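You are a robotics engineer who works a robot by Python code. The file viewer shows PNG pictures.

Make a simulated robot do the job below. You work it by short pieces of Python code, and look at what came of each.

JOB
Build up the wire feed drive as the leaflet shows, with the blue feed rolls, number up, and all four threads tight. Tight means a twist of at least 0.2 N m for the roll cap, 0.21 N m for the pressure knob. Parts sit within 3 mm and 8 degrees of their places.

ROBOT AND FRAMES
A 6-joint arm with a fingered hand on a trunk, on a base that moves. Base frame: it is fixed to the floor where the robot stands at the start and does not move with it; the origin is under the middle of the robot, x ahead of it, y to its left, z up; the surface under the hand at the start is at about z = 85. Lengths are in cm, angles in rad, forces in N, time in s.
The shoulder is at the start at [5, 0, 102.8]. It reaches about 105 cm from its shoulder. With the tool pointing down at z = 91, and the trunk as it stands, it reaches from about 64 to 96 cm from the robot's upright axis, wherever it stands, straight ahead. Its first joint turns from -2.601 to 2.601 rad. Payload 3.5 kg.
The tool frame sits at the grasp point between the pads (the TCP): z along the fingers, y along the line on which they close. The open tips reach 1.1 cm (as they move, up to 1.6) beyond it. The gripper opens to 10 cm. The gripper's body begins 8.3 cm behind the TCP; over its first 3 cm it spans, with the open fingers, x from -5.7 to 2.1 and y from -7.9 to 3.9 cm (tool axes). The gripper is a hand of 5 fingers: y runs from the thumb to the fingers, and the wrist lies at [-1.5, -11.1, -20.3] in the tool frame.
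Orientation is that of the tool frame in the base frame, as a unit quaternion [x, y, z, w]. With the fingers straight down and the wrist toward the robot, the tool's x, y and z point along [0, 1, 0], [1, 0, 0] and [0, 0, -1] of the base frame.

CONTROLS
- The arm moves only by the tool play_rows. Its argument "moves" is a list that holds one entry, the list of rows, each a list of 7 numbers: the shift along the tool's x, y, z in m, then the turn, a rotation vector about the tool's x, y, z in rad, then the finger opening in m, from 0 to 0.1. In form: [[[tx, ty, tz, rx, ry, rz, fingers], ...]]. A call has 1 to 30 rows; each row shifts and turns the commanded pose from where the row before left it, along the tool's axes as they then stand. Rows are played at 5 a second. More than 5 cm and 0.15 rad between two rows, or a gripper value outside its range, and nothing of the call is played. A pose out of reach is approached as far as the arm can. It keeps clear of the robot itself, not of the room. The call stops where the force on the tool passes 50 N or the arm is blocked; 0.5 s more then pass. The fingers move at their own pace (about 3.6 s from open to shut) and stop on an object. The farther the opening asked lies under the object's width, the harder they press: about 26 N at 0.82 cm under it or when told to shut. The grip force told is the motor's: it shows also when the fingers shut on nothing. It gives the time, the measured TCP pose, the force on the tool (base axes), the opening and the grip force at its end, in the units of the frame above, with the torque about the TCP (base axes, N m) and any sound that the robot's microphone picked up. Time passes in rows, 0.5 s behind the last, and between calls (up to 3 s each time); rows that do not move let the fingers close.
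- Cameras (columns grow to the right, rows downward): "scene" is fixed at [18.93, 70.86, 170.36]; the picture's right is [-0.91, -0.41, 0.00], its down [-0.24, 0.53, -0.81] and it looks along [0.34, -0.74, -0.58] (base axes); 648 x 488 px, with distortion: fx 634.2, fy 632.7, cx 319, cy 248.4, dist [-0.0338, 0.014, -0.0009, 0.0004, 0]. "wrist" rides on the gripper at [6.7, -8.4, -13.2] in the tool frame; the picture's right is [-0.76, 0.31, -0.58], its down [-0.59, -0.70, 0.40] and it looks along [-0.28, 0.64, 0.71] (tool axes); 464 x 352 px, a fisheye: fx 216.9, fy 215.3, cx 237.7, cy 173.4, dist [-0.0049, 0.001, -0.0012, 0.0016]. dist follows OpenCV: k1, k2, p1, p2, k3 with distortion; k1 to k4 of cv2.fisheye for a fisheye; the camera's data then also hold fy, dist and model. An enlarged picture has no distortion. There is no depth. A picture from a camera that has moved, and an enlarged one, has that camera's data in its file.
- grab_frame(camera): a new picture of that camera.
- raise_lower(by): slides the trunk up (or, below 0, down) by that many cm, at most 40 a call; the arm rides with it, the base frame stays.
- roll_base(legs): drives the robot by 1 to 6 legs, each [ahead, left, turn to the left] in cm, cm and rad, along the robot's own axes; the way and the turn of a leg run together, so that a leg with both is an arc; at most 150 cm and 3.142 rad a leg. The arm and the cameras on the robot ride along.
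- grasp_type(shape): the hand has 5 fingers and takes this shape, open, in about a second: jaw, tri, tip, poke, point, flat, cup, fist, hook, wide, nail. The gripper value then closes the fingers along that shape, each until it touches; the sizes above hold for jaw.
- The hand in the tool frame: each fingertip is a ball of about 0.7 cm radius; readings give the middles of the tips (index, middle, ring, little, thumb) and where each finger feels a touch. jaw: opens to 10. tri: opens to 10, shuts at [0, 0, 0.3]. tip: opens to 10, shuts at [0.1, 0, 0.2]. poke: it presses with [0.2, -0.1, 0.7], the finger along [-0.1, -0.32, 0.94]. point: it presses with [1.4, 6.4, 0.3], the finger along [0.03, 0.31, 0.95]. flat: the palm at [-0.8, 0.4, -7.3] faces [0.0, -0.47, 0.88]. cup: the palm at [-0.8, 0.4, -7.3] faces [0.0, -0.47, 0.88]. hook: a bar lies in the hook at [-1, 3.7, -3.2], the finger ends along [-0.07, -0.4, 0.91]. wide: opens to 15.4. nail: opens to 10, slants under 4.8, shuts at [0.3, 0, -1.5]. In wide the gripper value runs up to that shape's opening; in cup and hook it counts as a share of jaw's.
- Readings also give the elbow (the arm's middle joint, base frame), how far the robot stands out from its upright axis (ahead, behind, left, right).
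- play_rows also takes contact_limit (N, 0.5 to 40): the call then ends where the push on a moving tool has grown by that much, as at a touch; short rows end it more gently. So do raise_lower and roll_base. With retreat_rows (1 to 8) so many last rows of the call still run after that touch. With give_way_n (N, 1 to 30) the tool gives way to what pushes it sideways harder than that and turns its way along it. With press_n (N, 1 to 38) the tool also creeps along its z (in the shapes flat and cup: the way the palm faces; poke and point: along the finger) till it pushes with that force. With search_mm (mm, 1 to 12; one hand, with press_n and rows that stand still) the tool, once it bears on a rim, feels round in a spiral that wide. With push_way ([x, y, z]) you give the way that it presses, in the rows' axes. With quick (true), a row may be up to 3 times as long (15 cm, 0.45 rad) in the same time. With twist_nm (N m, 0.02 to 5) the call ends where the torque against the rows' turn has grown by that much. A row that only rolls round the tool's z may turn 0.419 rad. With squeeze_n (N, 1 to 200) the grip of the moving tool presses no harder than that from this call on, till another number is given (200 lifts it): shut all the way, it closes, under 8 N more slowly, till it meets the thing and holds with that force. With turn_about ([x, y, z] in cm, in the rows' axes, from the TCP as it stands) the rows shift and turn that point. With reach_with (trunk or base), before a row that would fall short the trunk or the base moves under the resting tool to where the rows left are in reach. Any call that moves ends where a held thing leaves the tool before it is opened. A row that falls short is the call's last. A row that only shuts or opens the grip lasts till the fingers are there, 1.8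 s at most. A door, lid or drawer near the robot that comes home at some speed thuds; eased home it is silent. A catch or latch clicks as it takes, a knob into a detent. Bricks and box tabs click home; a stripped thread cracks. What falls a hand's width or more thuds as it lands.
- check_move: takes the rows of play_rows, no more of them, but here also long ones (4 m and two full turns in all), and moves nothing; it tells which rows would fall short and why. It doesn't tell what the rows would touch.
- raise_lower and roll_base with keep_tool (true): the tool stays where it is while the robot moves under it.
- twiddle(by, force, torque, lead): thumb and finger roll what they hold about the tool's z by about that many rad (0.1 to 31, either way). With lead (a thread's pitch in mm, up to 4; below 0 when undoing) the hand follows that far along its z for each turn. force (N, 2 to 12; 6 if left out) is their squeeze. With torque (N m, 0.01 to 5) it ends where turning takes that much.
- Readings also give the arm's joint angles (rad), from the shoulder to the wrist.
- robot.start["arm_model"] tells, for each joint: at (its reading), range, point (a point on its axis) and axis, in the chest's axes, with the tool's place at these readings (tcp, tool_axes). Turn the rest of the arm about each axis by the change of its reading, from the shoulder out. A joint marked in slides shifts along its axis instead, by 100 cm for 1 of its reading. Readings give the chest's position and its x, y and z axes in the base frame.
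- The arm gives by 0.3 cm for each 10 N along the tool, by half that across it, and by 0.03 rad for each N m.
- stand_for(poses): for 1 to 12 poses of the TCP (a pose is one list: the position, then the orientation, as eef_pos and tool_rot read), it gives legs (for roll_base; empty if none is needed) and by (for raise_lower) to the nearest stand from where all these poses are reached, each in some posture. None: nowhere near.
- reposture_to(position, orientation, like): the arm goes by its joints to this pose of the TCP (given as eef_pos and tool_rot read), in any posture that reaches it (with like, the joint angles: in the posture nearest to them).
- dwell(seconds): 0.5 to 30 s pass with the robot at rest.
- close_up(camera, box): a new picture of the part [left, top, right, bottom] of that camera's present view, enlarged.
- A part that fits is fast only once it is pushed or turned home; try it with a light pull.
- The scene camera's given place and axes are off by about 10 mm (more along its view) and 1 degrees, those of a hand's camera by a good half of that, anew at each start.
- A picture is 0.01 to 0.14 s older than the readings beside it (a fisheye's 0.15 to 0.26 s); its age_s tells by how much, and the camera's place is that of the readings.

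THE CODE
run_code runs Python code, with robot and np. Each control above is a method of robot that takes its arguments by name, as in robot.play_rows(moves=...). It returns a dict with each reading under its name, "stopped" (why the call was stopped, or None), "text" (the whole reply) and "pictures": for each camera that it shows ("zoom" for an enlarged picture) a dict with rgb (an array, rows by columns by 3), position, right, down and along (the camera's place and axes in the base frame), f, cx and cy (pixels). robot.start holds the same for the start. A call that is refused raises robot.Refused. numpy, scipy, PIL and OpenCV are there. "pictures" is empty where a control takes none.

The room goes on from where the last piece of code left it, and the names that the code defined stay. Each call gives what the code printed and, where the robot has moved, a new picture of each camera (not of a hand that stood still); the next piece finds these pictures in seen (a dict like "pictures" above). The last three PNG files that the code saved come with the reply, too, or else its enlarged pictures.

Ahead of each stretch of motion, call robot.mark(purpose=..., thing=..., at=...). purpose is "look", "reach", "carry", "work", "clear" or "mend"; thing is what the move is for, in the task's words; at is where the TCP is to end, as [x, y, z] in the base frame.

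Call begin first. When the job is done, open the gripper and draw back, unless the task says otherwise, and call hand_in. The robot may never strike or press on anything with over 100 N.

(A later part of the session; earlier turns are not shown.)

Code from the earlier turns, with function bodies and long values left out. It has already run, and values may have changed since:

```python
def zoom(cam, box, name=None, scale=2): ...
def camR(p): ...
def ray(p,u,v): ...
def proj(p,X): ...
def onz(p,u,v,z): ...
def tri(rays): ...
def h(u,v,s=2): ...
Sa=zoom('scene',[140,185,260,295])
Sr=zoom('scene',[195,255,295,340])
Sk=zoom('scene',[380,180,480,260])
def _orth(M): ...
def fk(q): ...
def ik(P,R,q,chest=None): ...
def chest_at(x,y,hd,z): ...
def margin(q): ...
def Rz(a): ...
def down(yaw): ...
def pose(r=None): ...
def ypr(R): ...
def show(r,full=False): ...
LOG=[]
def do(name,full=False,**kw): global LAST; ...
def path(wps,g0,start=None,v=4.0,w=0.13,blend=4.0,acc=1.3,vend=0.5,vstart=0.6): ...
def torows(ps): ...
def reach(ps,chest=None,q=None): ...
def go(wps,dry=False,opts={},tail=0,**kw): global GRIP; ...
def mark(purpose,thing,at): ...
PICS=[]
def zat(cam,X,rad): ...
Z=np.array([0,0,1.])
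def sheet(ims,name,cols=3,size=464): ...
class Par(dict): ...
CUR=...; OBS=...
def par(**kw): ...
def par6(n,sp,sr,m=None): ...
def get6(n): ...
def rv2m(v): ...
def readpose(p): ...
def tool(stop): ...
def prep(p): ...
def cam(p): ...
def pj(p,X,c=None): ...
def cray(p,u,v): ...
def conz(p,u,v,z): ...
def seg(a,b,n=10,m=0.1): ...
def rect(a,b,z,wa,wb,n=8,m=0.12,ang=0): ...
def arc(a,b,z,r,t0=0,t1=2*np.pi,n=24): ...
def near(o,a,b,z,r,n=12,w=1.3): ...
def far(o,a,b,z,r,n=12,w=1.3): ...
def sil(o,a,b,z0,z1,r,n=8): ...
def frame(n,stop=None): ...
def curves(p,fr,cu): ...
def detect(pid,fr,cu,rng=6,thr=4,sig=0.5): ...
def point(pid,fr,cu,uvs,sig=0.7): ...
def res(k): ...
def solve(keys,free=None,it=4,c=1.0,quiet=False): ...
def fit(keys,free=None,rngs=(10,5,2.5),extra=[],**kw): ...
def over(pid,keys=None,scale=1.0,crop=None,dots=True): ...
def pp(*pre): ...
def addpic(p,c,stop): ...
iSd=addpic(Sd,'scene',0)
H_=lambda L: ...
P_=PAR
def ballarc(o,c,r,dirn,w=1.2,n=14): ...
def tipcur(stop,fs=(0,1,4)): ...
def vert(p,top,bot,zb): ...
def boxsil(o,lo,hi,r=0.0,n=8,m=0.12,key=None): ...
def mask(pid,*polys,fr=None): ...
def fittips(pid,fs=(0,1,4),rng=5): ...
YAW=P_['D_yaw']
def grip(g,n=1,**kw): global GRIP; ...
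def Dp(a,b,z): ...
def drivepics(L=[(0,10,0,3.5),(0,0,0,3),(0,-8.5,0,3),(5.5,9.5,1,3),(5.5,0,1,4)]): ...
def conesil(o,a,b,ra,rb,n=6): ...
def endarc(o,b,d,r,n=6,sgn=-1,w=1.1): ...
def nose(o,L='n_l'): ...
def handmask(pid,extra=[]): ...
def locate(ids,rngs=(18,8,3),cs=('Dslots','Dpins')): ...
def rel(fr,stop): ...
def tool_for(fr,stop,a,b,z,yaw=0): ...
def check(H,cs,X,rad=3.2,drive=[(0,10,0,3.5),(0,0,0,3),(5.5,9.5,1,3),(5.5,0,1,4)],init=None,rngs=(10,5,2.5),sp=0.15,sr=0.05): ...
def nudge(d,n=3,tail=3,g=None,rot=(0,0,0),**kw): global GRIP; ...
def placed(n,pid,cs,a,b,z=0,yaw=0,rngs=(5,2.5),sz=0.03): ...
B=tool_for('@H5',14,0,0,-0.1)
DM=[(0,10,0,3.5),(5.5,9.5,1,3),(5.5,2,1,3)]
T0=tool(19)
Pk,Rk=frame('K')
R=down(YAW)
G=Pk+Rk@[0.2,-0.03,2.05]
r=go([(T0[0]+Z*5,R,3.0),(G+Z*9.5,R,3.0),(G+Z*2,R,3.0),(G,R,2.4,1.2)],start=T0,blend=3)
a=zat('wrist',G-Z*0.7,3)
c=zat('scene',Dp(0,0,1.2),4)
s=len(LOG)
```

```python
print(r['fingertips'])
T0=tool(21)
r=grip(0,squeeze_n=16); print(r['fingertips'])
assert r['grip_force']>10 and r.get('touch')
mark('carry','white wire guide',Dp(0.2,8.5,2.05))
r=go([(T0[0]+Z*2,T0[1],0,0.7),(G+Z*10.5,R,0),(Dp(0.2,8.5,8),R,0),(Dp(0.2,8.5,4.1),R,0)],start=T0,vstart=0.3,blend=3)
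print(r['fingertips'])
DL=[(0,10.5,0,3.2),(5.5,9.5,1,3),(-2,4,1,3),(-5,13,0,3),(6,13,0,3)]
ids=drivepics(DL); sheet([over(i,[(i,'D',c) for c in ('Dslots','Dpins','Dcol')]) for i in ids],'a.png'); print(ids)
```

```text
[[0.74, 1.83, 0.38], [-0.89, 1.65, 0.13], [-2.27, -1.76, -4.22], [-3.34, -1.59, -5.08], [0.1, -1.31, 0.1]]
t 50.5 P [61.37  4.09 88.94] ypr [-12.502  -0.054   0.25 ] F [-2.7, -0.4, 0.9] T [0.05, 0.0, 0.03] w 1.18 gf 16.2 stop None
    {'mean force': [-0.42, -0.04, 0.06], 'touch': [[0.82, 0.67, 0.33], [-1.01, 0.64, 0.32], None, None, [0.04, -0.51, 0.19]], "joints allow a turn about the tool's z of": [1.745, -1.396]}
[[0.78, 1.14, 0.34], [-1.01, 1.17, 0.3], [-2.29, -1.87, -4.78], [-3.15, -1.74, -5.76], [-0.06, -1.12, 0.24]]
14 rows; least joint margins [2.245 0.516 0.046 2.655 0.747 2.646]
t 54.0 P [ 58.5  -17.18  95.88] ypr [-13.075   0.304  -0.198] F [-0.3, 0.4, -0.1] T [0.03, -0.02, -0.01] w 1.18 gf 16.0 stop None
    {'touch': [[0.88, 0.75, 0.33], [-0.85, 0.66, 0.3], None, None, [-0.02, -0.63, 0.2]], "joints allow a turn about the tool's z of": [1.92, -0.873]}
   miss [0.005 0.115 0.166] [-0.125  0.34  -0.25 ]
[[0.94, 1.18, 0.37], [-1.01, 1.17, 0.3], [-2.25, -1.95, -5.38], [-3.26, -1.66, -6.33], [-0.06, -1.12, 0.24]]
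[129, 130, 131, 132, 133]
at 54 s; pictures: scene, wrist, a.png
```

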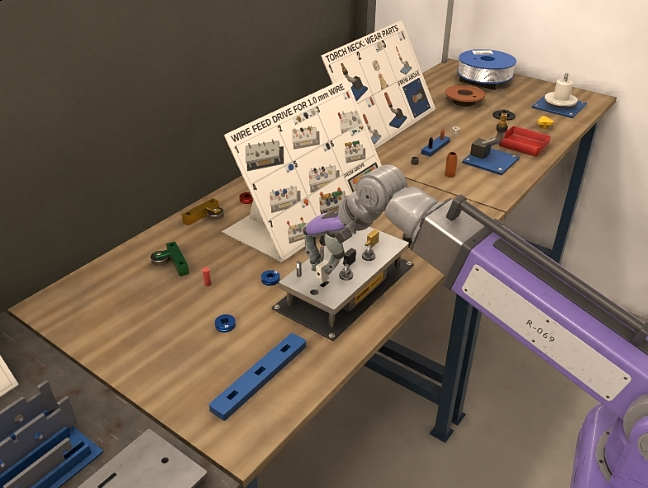

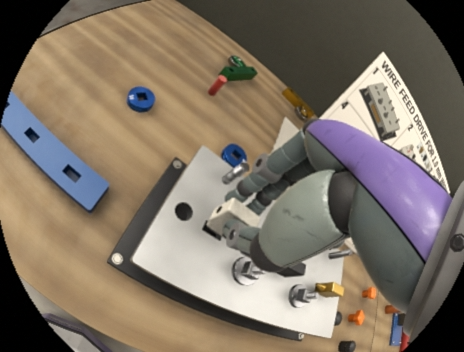

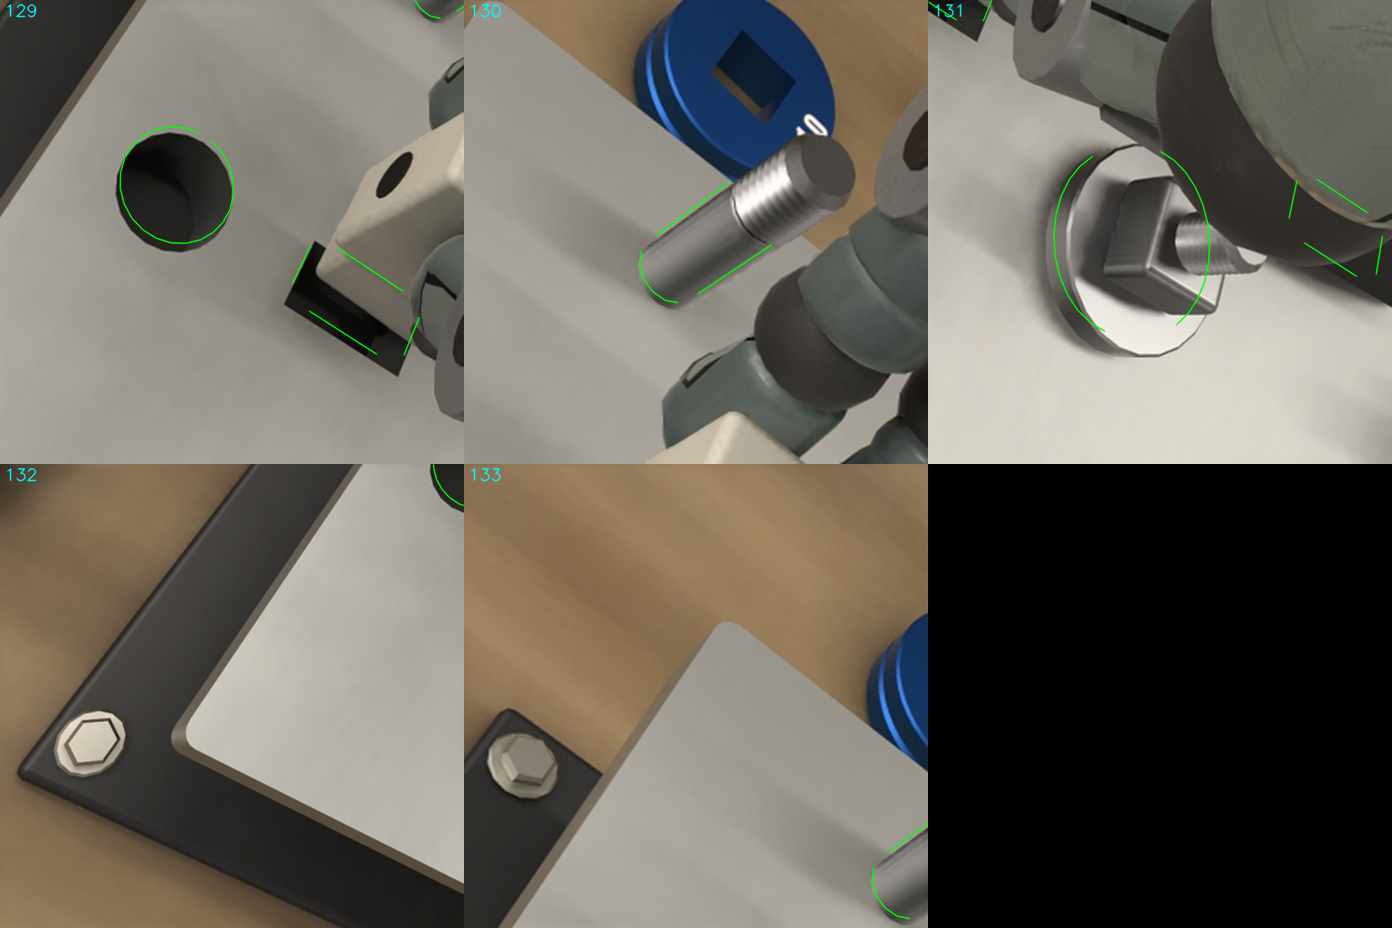

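```python
par(pl_a0=(-6.05,0.3),pl_a1=(7.35,0.3),pl_b=(13.5,0.3),col_r=(1.4,0.2),col_h=(0.5,0.2))
def plate(o):
    a0,a1,b=P_['pl_a0'],P_['pl_a1'],P_['pl_b']
    return [seg((a0,-b,0),(a0,b,0),36,0.02),seg((a1,-b,0),(a1,b,0),36,0.02),seg((a0,b,0),(a1,b,0),20,0.04),seg((a0,-b,0),(a1,-b,0),20,0.04)]
CUR['Dplate']=plate
GOOD=[0,2,4,6,8,iSd,3,5,9,37,38,40,45,46,47,48,49,71,72,74,75]
fit([(i,'D',c) for i in GOOD for c in ('Dplate','Dcol')],free=['pl_','col_'],rngs=(8,4,2))
pp('pl_','col_')
s=len(LOG)
mask(129,[(310,275),(350,160),(464,50),(464,420),(405,345)])
locate([129,130,131,132,133],cs=('Dslots','Dpins','Dplate','Dcol'),rngs=(14,7,7))
fit([(i,'D',c) for i in (129,130,131,132,133) for c in ('Dslots','Dpins','Dplate','Dcol')],free=[f'p{s}_'],rngs=(4,2.5))
X=pose()[0]-Z*1.6; a=zat('wrist',X,3.2); b=zat('scene',X,4); handmask(a['id']); handmask(b['id'])
par6('H10',0.2,0.06,[0,0,-2.05,0,0,0])
fit([(x['id'],'@H10',c) for x in (a,b) for c in ('guide','tang')],free=['H10_'],rngs=(14,8,4,2.5),thr=2.5)
print(s,tool(s)[0],ypr(tool(s)[1]),get6('H10'),rel('@H10',s))
sheet([over(129),over(a['id']),over(b['id'],None,2.5,(224,140,424,326))],'a.png')
EX=[zat('wrist',X,rad)['id'] for X,rad in [((73.9,-5,86),3.5),((84.3,-14.8,87),4),((72.4,-21,86),3.5),((94,-18,86),7),((101,-36,86),7)]]; print(EX)
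sheet([PICS[i]['rgb'] for i in EX],'b.png')
```

```text
1060 obs, median 0.17 px, under 1 px 0.93
col_r=1.385  col_h=0.577  pl_a0=-6.007  pl_a1=7.507  pl_b=13.508
50 obs, median 0.28 px, under 1 px 0.96
147 obs, median 0.37 px, under 1 px 0.76
136 obs, median 0.29 px, under 1 px 0.88
92 obs, median 0.26 px, under 1 px 0.72
23 [ 58.528 -17.165  95.901] [-13.088   0.413  -0.092] [-0.079  0.056 -2.104  0.012  0.052 -0.037] (array([0.11 , 8.687, 2.184]), array([-2.359,  3.402,  0.493]))
[136, 137, 138, 139, 140]
at 54 s; pictures: a.png, b.png
```

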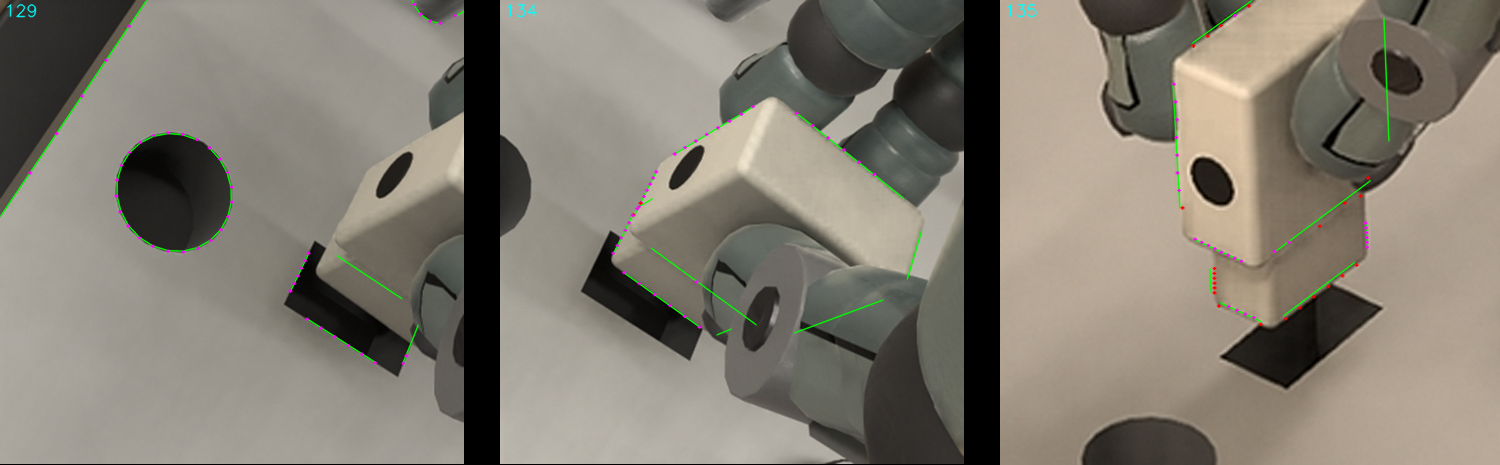

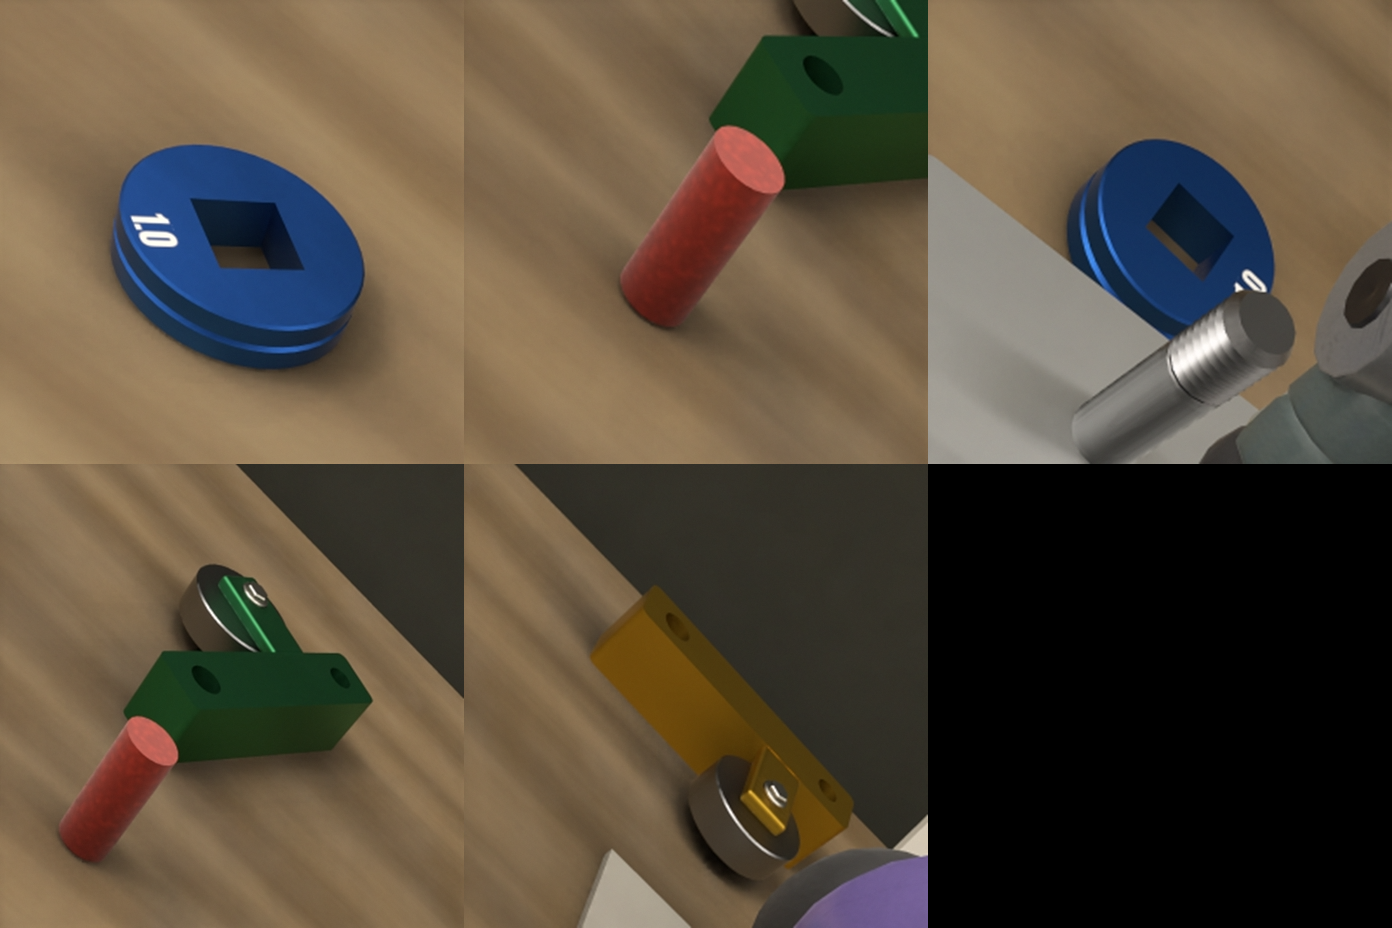

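```python
A=tool_for('@H10',23,0.01,8.5,1.5); B=tool_for('@H10',23,0.01,8.5,-0.1)
mark('carry','white wire guide',B[0])
r=go([(*A,0,0.45),(*B,0,0.25)],start=tool(23),vstart=0.3,vend=0.15,blend=0.15,opts=dict(contact_limit=4),tail=2)
ALL=('Dslots','Dpins','Dplate')
def locate(ids,rngs=(16,8,4,2.5),cs=ALL):
    s=PICS[ids[0]]['stop']
    for i in ids:
        if 'mask' not in PICS[i]: handmask(i)
    fit([(i,'D',c) for i in ids for c in cs],free=[f'p{s}_'],rngs=rngs,thr=5)
DL=[(0,12,0,2),(5.5,9.5,1,3),(-5,13,0,3),(6,13,0,3),(-6,3,0,3)]
s=check('H11',('guide',),pose()[0]-Z*0.9,init='H10',drive=DL)
```

```text
14 rows; least joint margins [2.239 0.584 0.039 2.771 0.819 2.845]
t 57.2 P [ 58.32 -17.21  93.6 ] ypr [-10.686  -3.098  -0.931] F [0.5, -0.2, 3.5] T [0.03, 0.01, 0.01] w 0.84 gf 16.1 stop None
    {'mean force': [0.14, -0.53, 2.93], 'touch': [[0.9, 0.6, 0.33], [-0.96, 0.59, 0.32], None, None, [-0.1, -0.72, 0.23]], "joints allow a turn about the tool's z of": [2.094, -0.873]}
   miss [ 0.045  0.067 -0.02 ] [-0.241 -0.086  0.002]
98 obs, median 0.10 px, under 1 px 0.85
42 obs, median 0.19 px, under 1 px 1.00
stop 24 pics [141, 142, 143, 144, 145] 146 147 tool [ 58.266 -17.238  93.744] [-10.722  -3.06   -0.789] 
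 held [-0.122  0.086 -2.01   0.009  0.023 -0.011] rel [-0.052  8.562  0.115] [ 1.483 -1.724 -0.249]
at 57 s; pictures: scene, wrist, a.png
```

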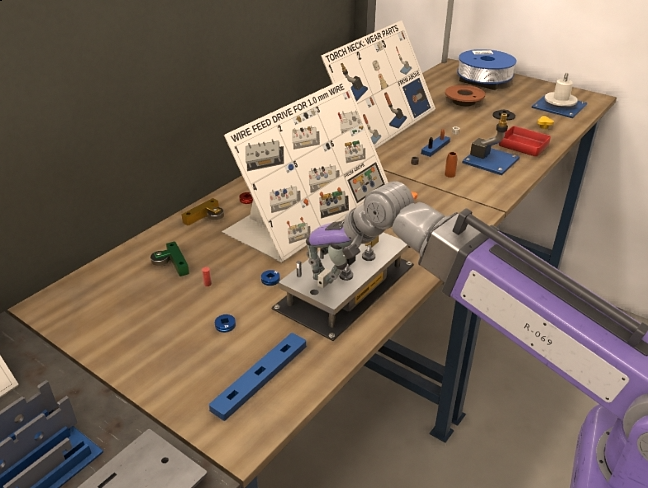

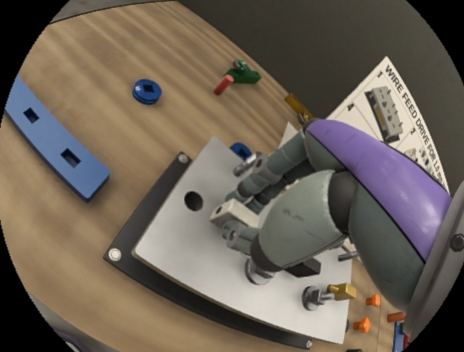

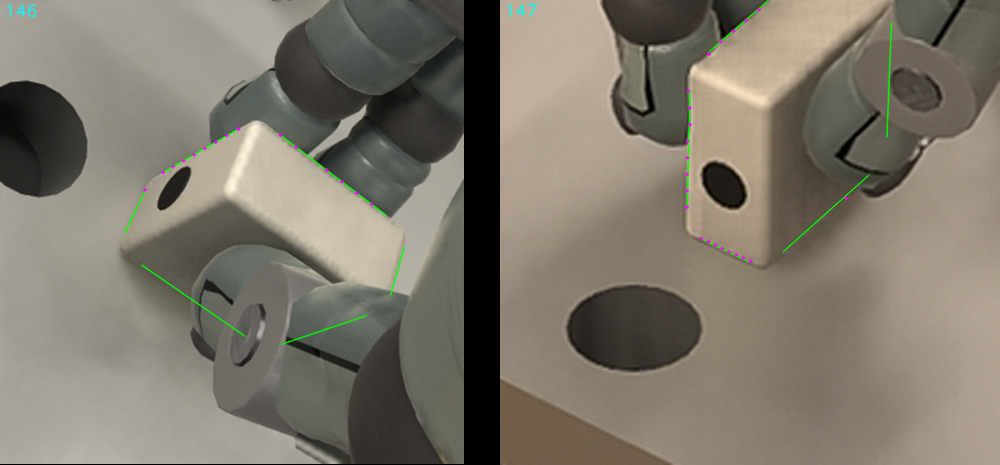

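```python
mark('work','white wire guide',B[0]-Z*0.1)
r=grip(0,4,press_n=11)
par(table=(85.1,0.3),F_x=(84.2,1),F_y=(-14.4,1),F_yaw=(0,0),f_r=(0.8,0.1),f_h=(4.1,0.3))
CUR['felt']=lambda o:sil(o,0,0,0.2,P_['f_h']-0.2,P_['f_r'],10)+[far(o,0,0,P_['f_h'],P_['f_r'],10),near(o,0,0,0,P_['f_r'],10)]
par(r_r=(2.0,0.1),r_h=(1.3,0.15),r_s=(1.45,0.1))
CUR['roll']=lambda o:rect(0,0,P_['r_h'],P_['r_s'],P_['r_s'],6,0.15)+[far(o,0,0,P_['r_h']-0.03,P_['r_r']-0.02,16),near(o,0,0,0.03,P_['r_r']-0.02,16)]
iSr=addpic(Sr,'scene',0); iSa=addpic(Sa,'scene',0); iSk=addpic(Sk,'scene',0)
for n,L in dict(RA=[(367,737),(454,720),(468,775),(382,793)],RB=[(883,236),(941,201),(993,234),(936,270)]).items():
    Q=np.array([conz(PICS[iSr],*h(*x),86.42) for x in L]); c=Q.mean(0); e=Q[1]-Q[0]; y=(np.arctan2(e[1],e[0])-YAW+np.pi/4)%(np.pi/2)-np.pi/4+YAW
    print(n,c,np.linalg.norm(e),np.degrees(y)); par(**{n+'_x':(c[0],1),n+'_y':(c[1],1),n+'_yaw':(y,0.1)})
print(tri([cray(PICS[iSr],*h(200,164)),cray(PICS[137],749-464,160)]))
SK=[(22,'F','felt'),(18,'RA','roll'),(20,'RB','roll')]
fit(SK,free=['F_','f_','RA_','RB_','r_'])
mask(138,[(0,145),(245,335),(315,280),(464,200),(464,464),(0,464)])
WK=[(137,'F','felt'),(136,'RA','roll'),(138,'RB','roll'),(53,'RB','roll'),(54,'RA','roll'),(23,'F','felt'),(19,'RA','roll'),(21,'RB','roll')]
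fit(SK+WK,free=['F_','f_','RA_','RB_','r_','table'],rngs=(8,4))
def static(): return [k for k in OBS if k[1] in ('D','K','F','RA','RB','@T','AG','AY','C1','C2','N1','N2') and not (k[1]=='K' and PICS[k[0]]['stop']>12)]
solve(static(),it=2,c=0.7)
for k in SK+WK: detect(*k,rng=2.5)
solve(static(),it=2,c=0.5)
pp('sc','wc','D_','K_','F_','f_','RA_','RB_','r_','table')
sheet([over(i) for i in (137,136,138,53,54)]+[over(20)[:464,90:554]],'a.png')
```

```text
t 58.2 P [ 58.36 -17.18  93.5 ] ypr [-10.686  -3.259  -0.916] F [3.8, 0.0, 11.5] T [0.03, 0.0, 0.01] w 0.87 gf 15.7 stop None
    {'mean force': [1.76, 0.52, 8.29], 'touch': [[0.9, 0.62, 0.22], [-1.03, 0.6, 0.3], None, None, [-0.1, -0.68, 0.26]], "joints allow a turn about the tool's z of": [2.094, -0.873]}
RA [73.769 -4.775 86.42 ] 1.4870712393389178 -48.95514286957279
RB [ 72.464 -20.997  86.42 ] 1.455423716981759 -19.31757171208888
(array([ 83.859, -14.279,  89.167]), [np.float64(0.015625027071399827), np.float64(0.015625027071402182)])
152 obs, median 0.07 px, under 1 px 0.97
551 obs, median 0.49 px, under 1 px 0.79
5170 obs, median 0.16 px, under 1 px 0.94
5167 obs, median 0.16 px, under 1 px 0.94
sc_0=0.261(0.126)  sc_1=-0.257(0.065)  sc_2=-1.297(0.057)  sc_3=0.004  sc_4=-0.001  sc_5=0.000  wc_0=-0.222(0.036)  wc_1=0.470(0.034)  wc_2=0.485(0.044)  wc_3=0.005  wc_4=0.007  wc_5=-0.008  D_x=56.389(0.033)  D_y=-25.564(0.041)  D_z=91.588(0.047)  D_yaw=-0.224  table=85.094(0.048)  K_x=61.107(0.049)  K_y=4.095(0.042)  K_z=86.695(0.049)  K_yaw=-0.224  F_x=83.901(0.037)  F_y=-14.352(0.051)  F_yaw=0.000  f_r=0.773  f_h=4.034  r_r=2.001  r_h=1.209  r_s=1.467  RA_x=73.804(0.042)  RA_y=-4.881(0.045)  RA_yaw=-0.841  RB_x=72.493(0.034)  RB_y=-21.102(0.044)  RB_yaw=-0.347
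at 58 s; pictures: scene, wrist, a.png
```

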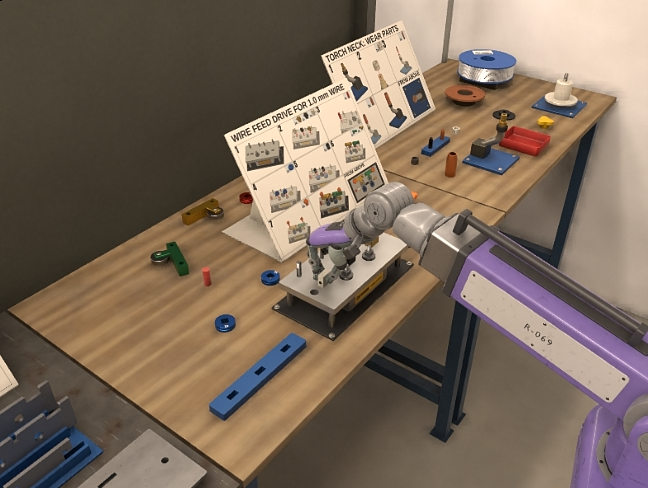

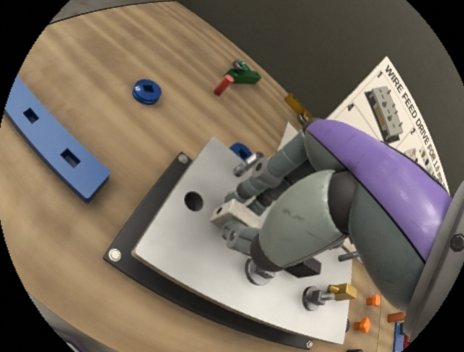

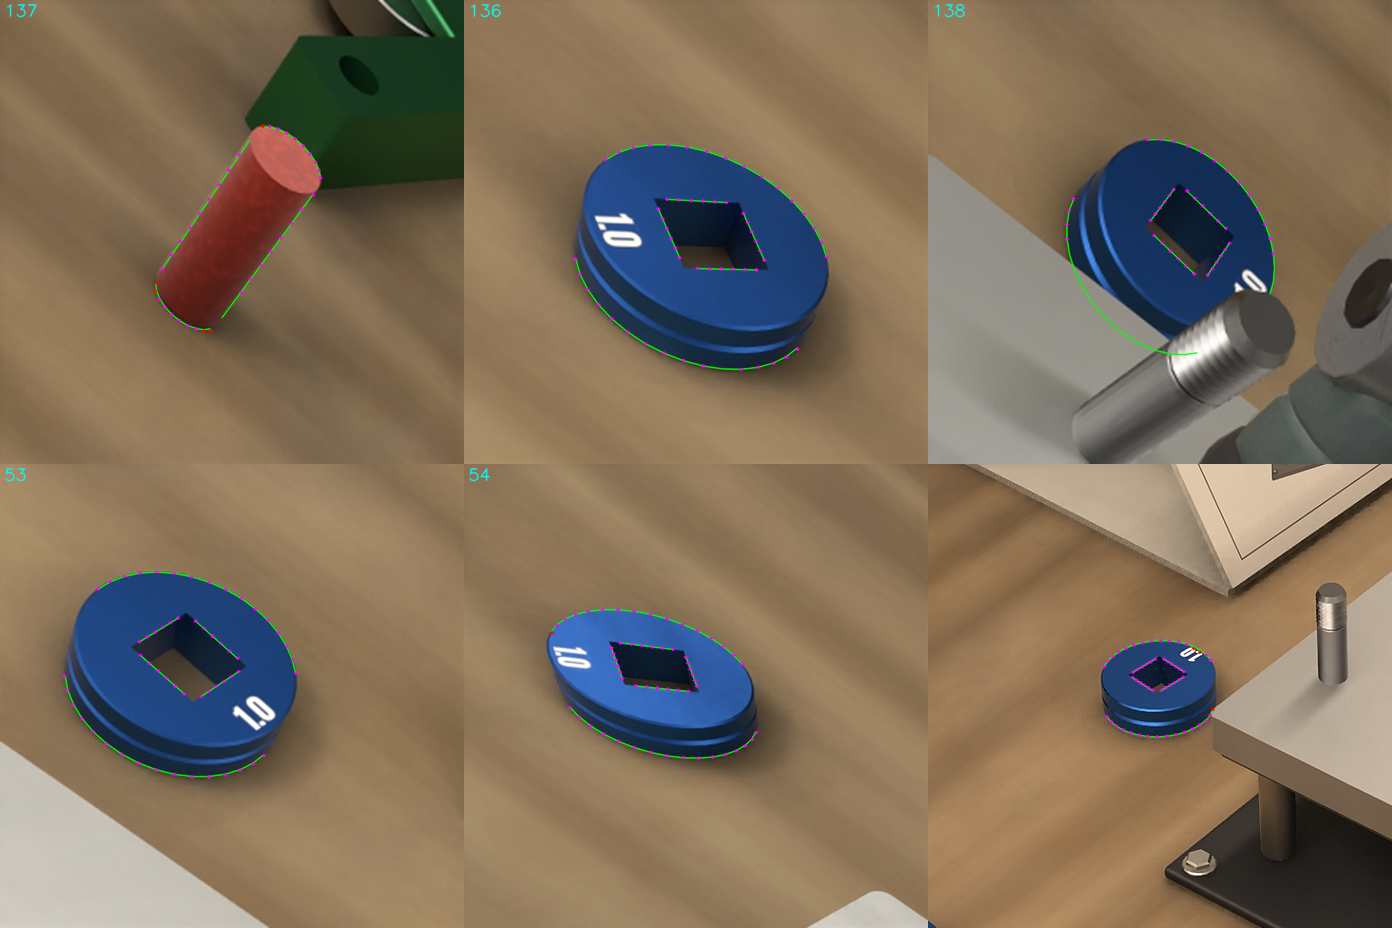

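```python
YAW=P_['D_yaw']; U=Rz(YAW)[:,0]; V=Rz(YAW)[:,1]
T0=tool(24)
mark('clear','white wire guide',T0[0]+Z*5)
r=nudge(Z*0.3,n=2,tail=3,g=2.8)
ids=drivepics(DL); locate(ids); T0=tool(len(LOG)); print(T0[0],r['fingertips'])
R=down(YAW+np.radians(8)); Pf=frame('F')[0]; G=Pf+Z*3.5-R[:,1]*0.1
mark('reach','red plug',G)
r=go([(T0[0]+Z*6,R,3.4),(G+Z*9-U*3,R,3.6),(G+Z*2.5,R,3.6),(G,R,3.0,1.2)],start=T0,blend=3)
s=len(LOG); a=zat('wrist',Pf+Z*2,3); c=zat('scene',Dp(0,8.5,1.2),4); b=zat('scene',G,4); handmask(a['id'])
fit([(a['id'],'F','felt')],free=[f'p{s}_'],rngs=(14,7,3),thr=2.5)
print(s,tool(s)[0]-G,ypr(tool(s)[1]),r['fingertips'])
sheet([over(a['id']),over(b['id'],None,2.5,(224,150,424,336)),over(c['id'],None,2.5,(224,150,424,336))],'a.png')
```

```text
t 59.6 P [ 58.39 -17.17  93.52] ypr [-10.686  -3.098  -0.931] F [0.5, -0.3, -0.3] T [-0.01, 0.01, -0.03] w 2.84 gf 0.0 stop None
    {'mean force': [0.15, 0.14, 0.45], "joints allow a turn about the tool's z of": [2.094, -0.873]}
101 obs, median 0.13 px, under 1 px 0.88
[ 58.222 -17.262  93.521] [[0.88, 2.02, 0.39], [-0.87, 2.02, 0.32], [-2.33, -1.75, -4.43], [-3.25, -1.6, -5.16], [-0.01, -2.25, 0.25]]
14 rows; least joint margins [2.225 0.538 0.037 2.705 0.768 2.752]
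t 63.1 P [ 83.88 -14.25  88.56] ypr [-4.62  -0.084 -0.078] F [-0.4, -0.1, -0.6] T [0.0, 0.02, -0.01] w 3.02 gf 0.1 stop None
    {"joints allow a turn about the tool's z of": [1.222, -0.698]}
   miss [ 0.079  0.094 -0.034] [-0.084 -0.078  0.195]
3 obs, median 0.13 px, under 1 px 0.67
27 [-0.009 -0.062  0.127] [-4.784  0.088 -0.191] [[0.81, 2.14, 0.36], [-0.96, 2.28, 0.35], [-2.41, -1.71, -4.04], [-3.4, -1.55, -4.95], [-0.01, -2.25, 0.25]]
at 63 s; pictures: scene, wrist, a.png
```

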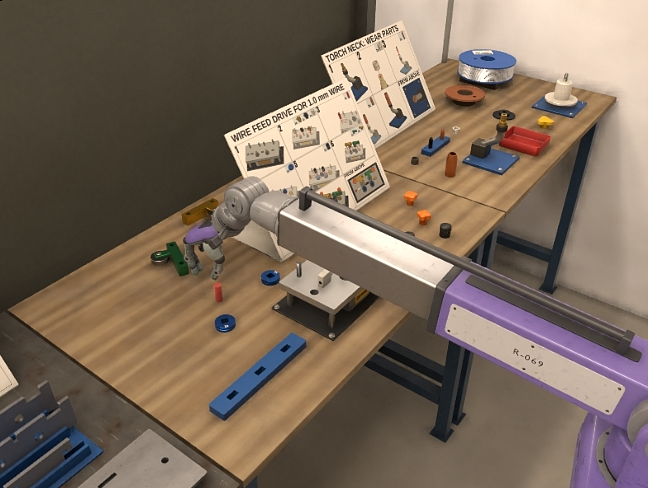

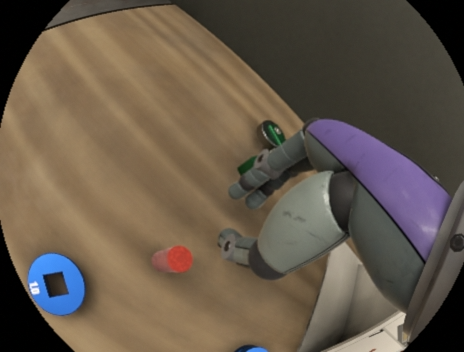

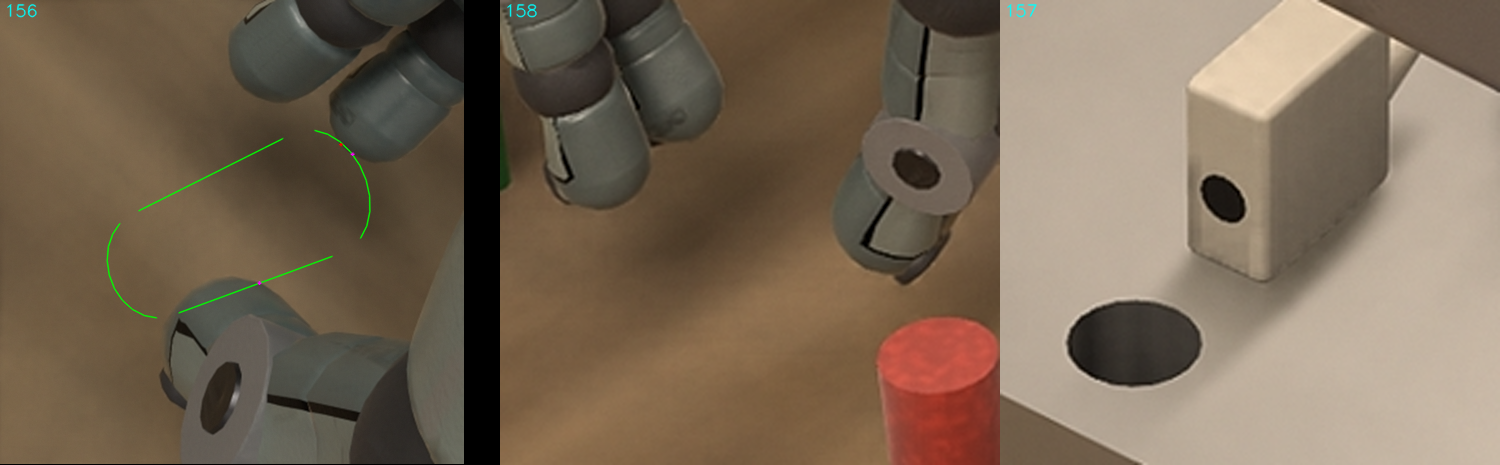

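```python
OBS.pop((156,'F','felt'),None); par6('p27',0.08,0.003)
Sx=robot.grab_frame(camera='scene')['pictures']['scene']
X=onz(Sx,218,286,90.2); print(X)
a=zat('wrist',(79.5,-11,87),3.5); b=zat('scene',(79.5,-11,87),4); c=zat('wrist',frame('RA')[0]+Z*0.6,3); d=zat('scene',frame('RB')[0],4)
sheet([over(a['id']),over(b['id']),over(c['id'],[(c['id'],'RA','roll')]),over(d['id'],[(d['id'],'RB','roll')])],'a.png',cols=2)
```

```text
[ 78.599 -11.226  90.2  ]
at 63 s; pictures: a.png
```

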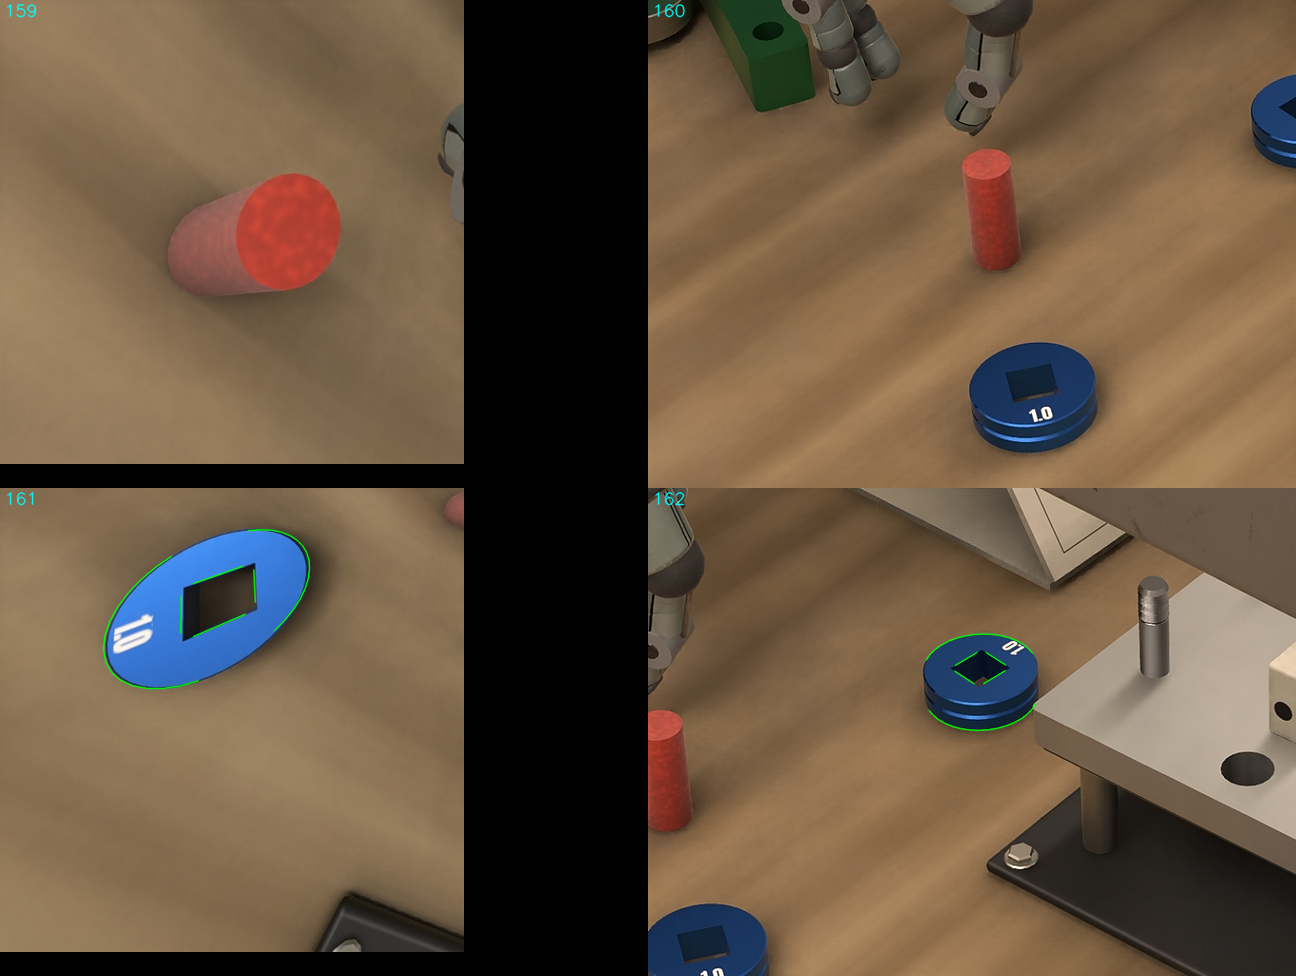

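```python
X=conz(PICS[160],987-648,164,P_['table']+P_['f_h']); par(F2_x=(X[0],1),F2_y=(X[1],1),F2_yaw=(0,0))
fit([(159,'F2','felt'),(160,'F2','felt'),(161,'RA','roll')],free=['F2_','p27_'],thr=2.5)
T0=tool(27); Pf=frame('F2')[0]; G=Pf+Z*3.5-R[:,1]*0.1; print(Pf,T0[0])
mark('mend','red plug',G)
r=go([(T0[0]+Z*3.4,R,3.6),(G+Z*3.4,R,3.6),(G,R,3.0,1.2)],start=T0,blend=1.5)
s=len(LOG); a=zat('wrist',Pf+Z*2,3); b=zat('scene',G,4); c=zat('wrist',frame('RA')[0]+Z*0.6,3); handmask(a['id'])
fit([(a['id'],'F2','felt'),(c['id'],'RA','roll')],free=[f'p{s}_'],rngs=(14,7,3),thr=2.5)
print(s,tool(s)[0]-G,ypr(tool(s)[1]),r['fingertips'])
sheet([over(a['id']),over(b['id'],[(b['id'],'F2','felt')],2.5,(224,150,424,336))],'a.png')
```

```text
125 obs, median 0.33 px, under 1 px 0.83
[ 78.967 -10.945  85.094] [ 83.856 -14.202  88.694]
8 rows; least joint margins [2.369 0.706 0.046 2.782 0.948 2.865]
t 65.4 P [ 79.02 -10.93  88.33] ypr [-4.782 -0.401  0.098] F [-0.3, 0.0, 0.6] T [0.02, -0.02, 0.01] w 3.1 gf 0.0 stop None
    {"joints allow a turn about the tool's z of": [1.571, -1.222]}
   miss [ 0.153  0.007 -0.264] [ 0.064 -0.408  0.033]
85 obs, median 0.56 px, under 1 px 0.85
28 [-0.014 -0.118 -0.081] [-4.999 -0.007  0.569] [[0.81, 2.14, 0.36], [-0.95, 2.22, 0.3], [-2.41, -1.71, -4.04], [-3.21, -1.52, -4.9], [0.06, -2.31, 0.27]]
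at 65 s; pictures: scene, wrist, a.png
```

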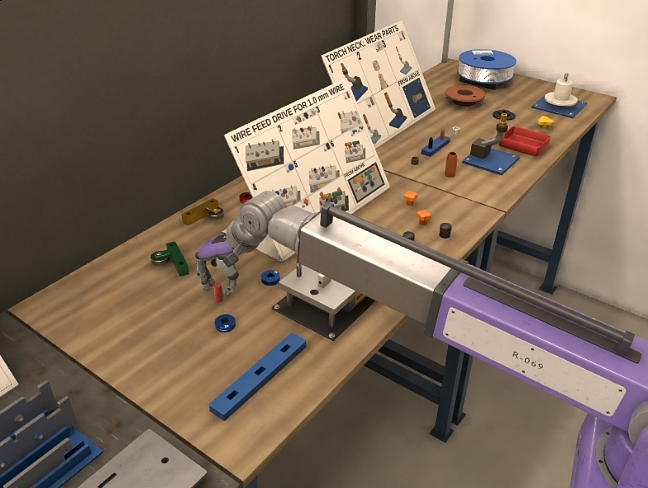

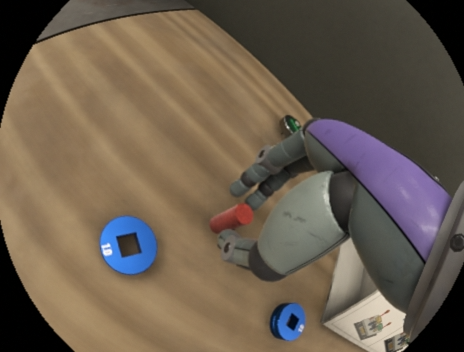

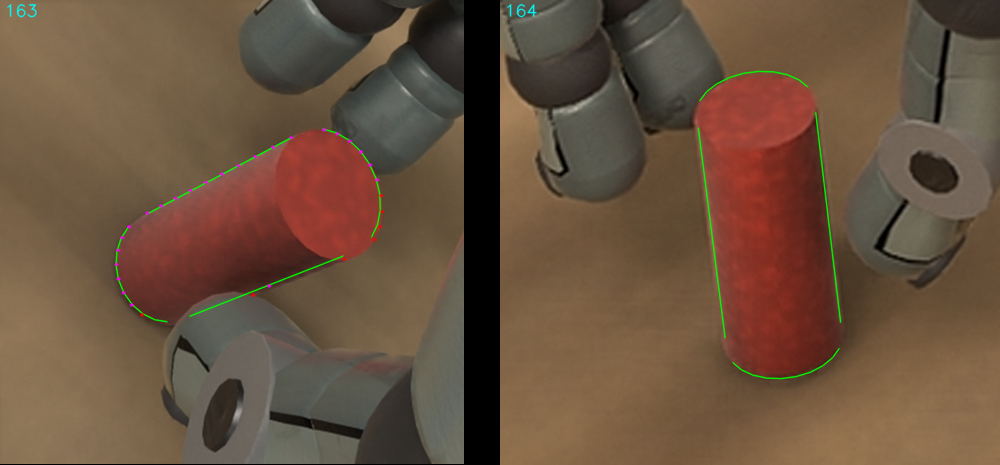

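```python
mark('reach','red plug',G)
T0=tool(28); d=-R[:,1]*0.18+R[:,0]*0.1
r=nudge(d,n=2,tail=4,g=0,squeeze_n=8); print(r['fingertips'])
s=len(LOG); a=zat('wrist',Pf+Z*2,3); b=zat('scene',G-Z,4); c=zat('wrist',frame('RA')[0]+Z*0.6,3); handmask(a['id']); handmask(b['id'])
par(f_r=(0.795,0.01))
fit([(c['id'],'RA','roll')],free=[f'p{s}_'],rngs=(14,7,3),thr=2.5)
par6('H12',0.2,np.array([0.08,0.08,0]),[0.2,0,-3.45,0,0,0])
fit([(x['id'],'@H12','felt') for x in (a,b)],free=['H12'],rngs=(14,7,3),thr=2.5); print(s,get6('H12'))
sheet([over(a['id']),over(b['id'],None,2.5,(224,150,424,336))],'a.png')
```

```text
t 67.0 P [ 78.75 -10.95  88.39] ypr [-4.782 -0.401  0.098] F [-0.7, 0.0, 0.5] T [-0.01, -0.02, -0.01] w 1.06 gf 5.4 stop None
    {'mean force': [0.37, -0.16, 0.17], 'touch': [[0.6, 0.93, 0.29], [-0.49, 0.92, 0.29], None, None, [0.12, -0.49, 0.29]], "joints allow a turn about the tool's z of": [1.571, -1.222]}
[[0.91, 1.39, 0.37], [-0.81, 1.31, 0.39], [-2.3, -1.78, -4.3], [-3.29, -1.67, -5.1], [0.13, -1.14, 0.2]]
54 obs, median 0.51 px, under 1 px 0.83
57 obs, median 0.47 px, under 1 px 0.75
29 [ 0.275  0.022 -3.447 -0.022 -0.011  0.   ]
at 67 s; pictures: scene, wrist, a.png
```

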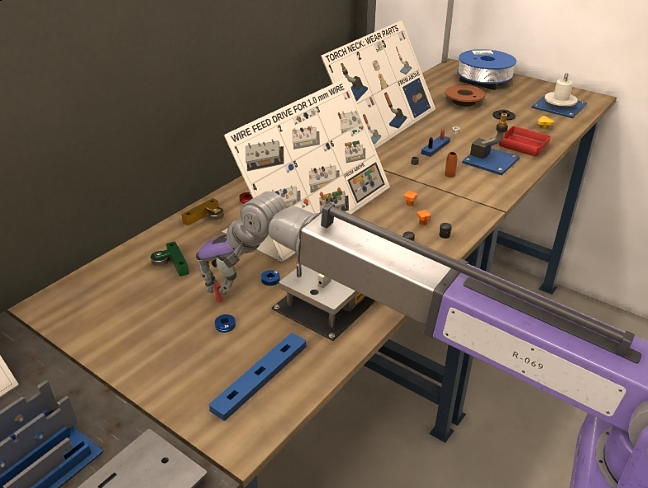

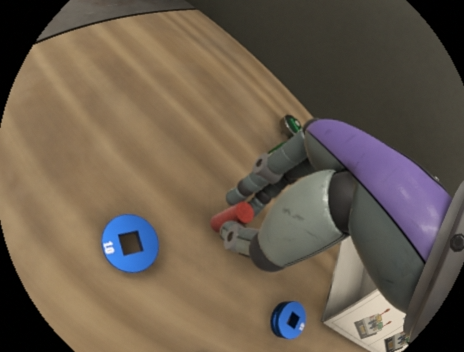

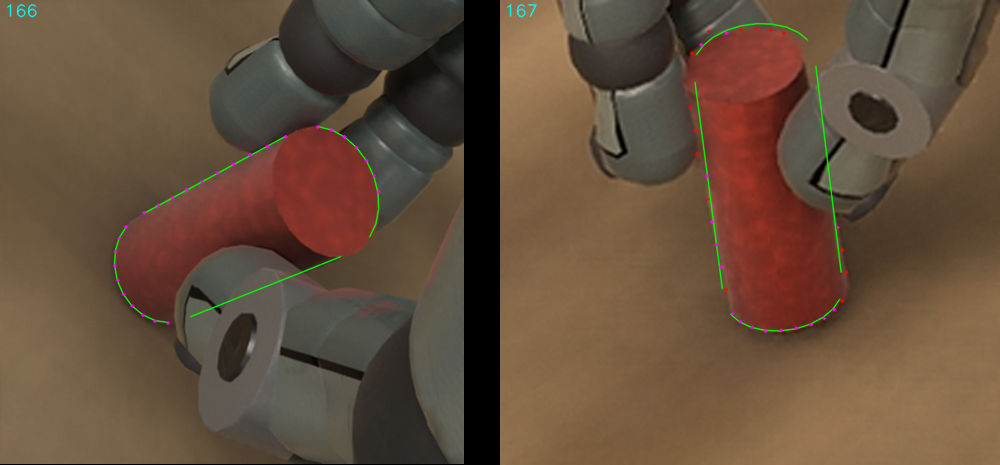

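```python
T0=tool(29); E=Dp(0,11.7,4.35)-R[:,1]*0.25
mark('carry','red plug',E-Z*2.2)
r=go([(T0[0]+Z*1.5,R,0,1.2),(T0[0]+Z*11,R,0),(E+Z*3.5,R,0),(E,R,0)],start=T0,vstart=0.3,blend=3.5)
print(r['fingertips'])
DH=[(0,11.2,0,3),(-5,13,0,3),(6,13,0,3),(-6,5,0,3)]
s=len(LOG); ids=drivepics(DH)
for i in ids: handmask(i,[(np.array([0,0.25,z]),0.9) for z in (0,1,2,3)])
locate(ids)
X=pose()[0]-Z*2; a=zat('wrist',X,3.2); b=zat('scene',X,4); handmask(a['id']); handmask(b['id'])
par6('H13',0.2,np.array([0.08,0.08,0]),get6('H12'))
fit([(x['id'],'@H13','felt') for x in (a,b)],free=['H13'],rngs=(14,7,3),thr=2.5); print(s,get6('H13'),rel('@H13',s))
sheet([over(ids[0]),over(a['id']),over(b['id'],None,2.5,(224,140,424,326))],'a.png')
```

```text
12 rows; least joint margins [2.274 0.531 0.054 2.728 0.763 2.786]
t 69.9 P [ 58.77 -13.96  95.68] ypr [-4.782 -0.169 -0.155] F [-0.5, -0.2, 0.1] T [-0.01, 0.03, -0.03] w 1.22 gf 5.8 stop None
    {'touch': [[0.47, 0.87, 0.32], [-0.46, 0.78, 0.35], None, None, [0.02, -0.64, 0.29]], "joints allow a turn about the tool's z of": [1.92, -0.873]}
   miss [ 0.035  0.175 -0.258] [-0.169 -0.155  0.033]
[[0.89, 1.3, 0.3], [-0.91, 1.22, 0.28], [-2.36, -1.92, -5.48], [-3.2, -1.73, -6.26], [-0.06, -0.99, 0.14]]
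67 obs, median 0.10 px, under 1 px 0.99
60 obs, median 0.33 px, under 1 px 0.82
30 [ 0.254  0.005 -3.452 -0.019  0.019  0.   ] (array([-0.097, 11.85 ,  0.943]), array([ 8.032,  0.791, -1.241]))
at 70 s; pictures: scene, wrist, a.png
```

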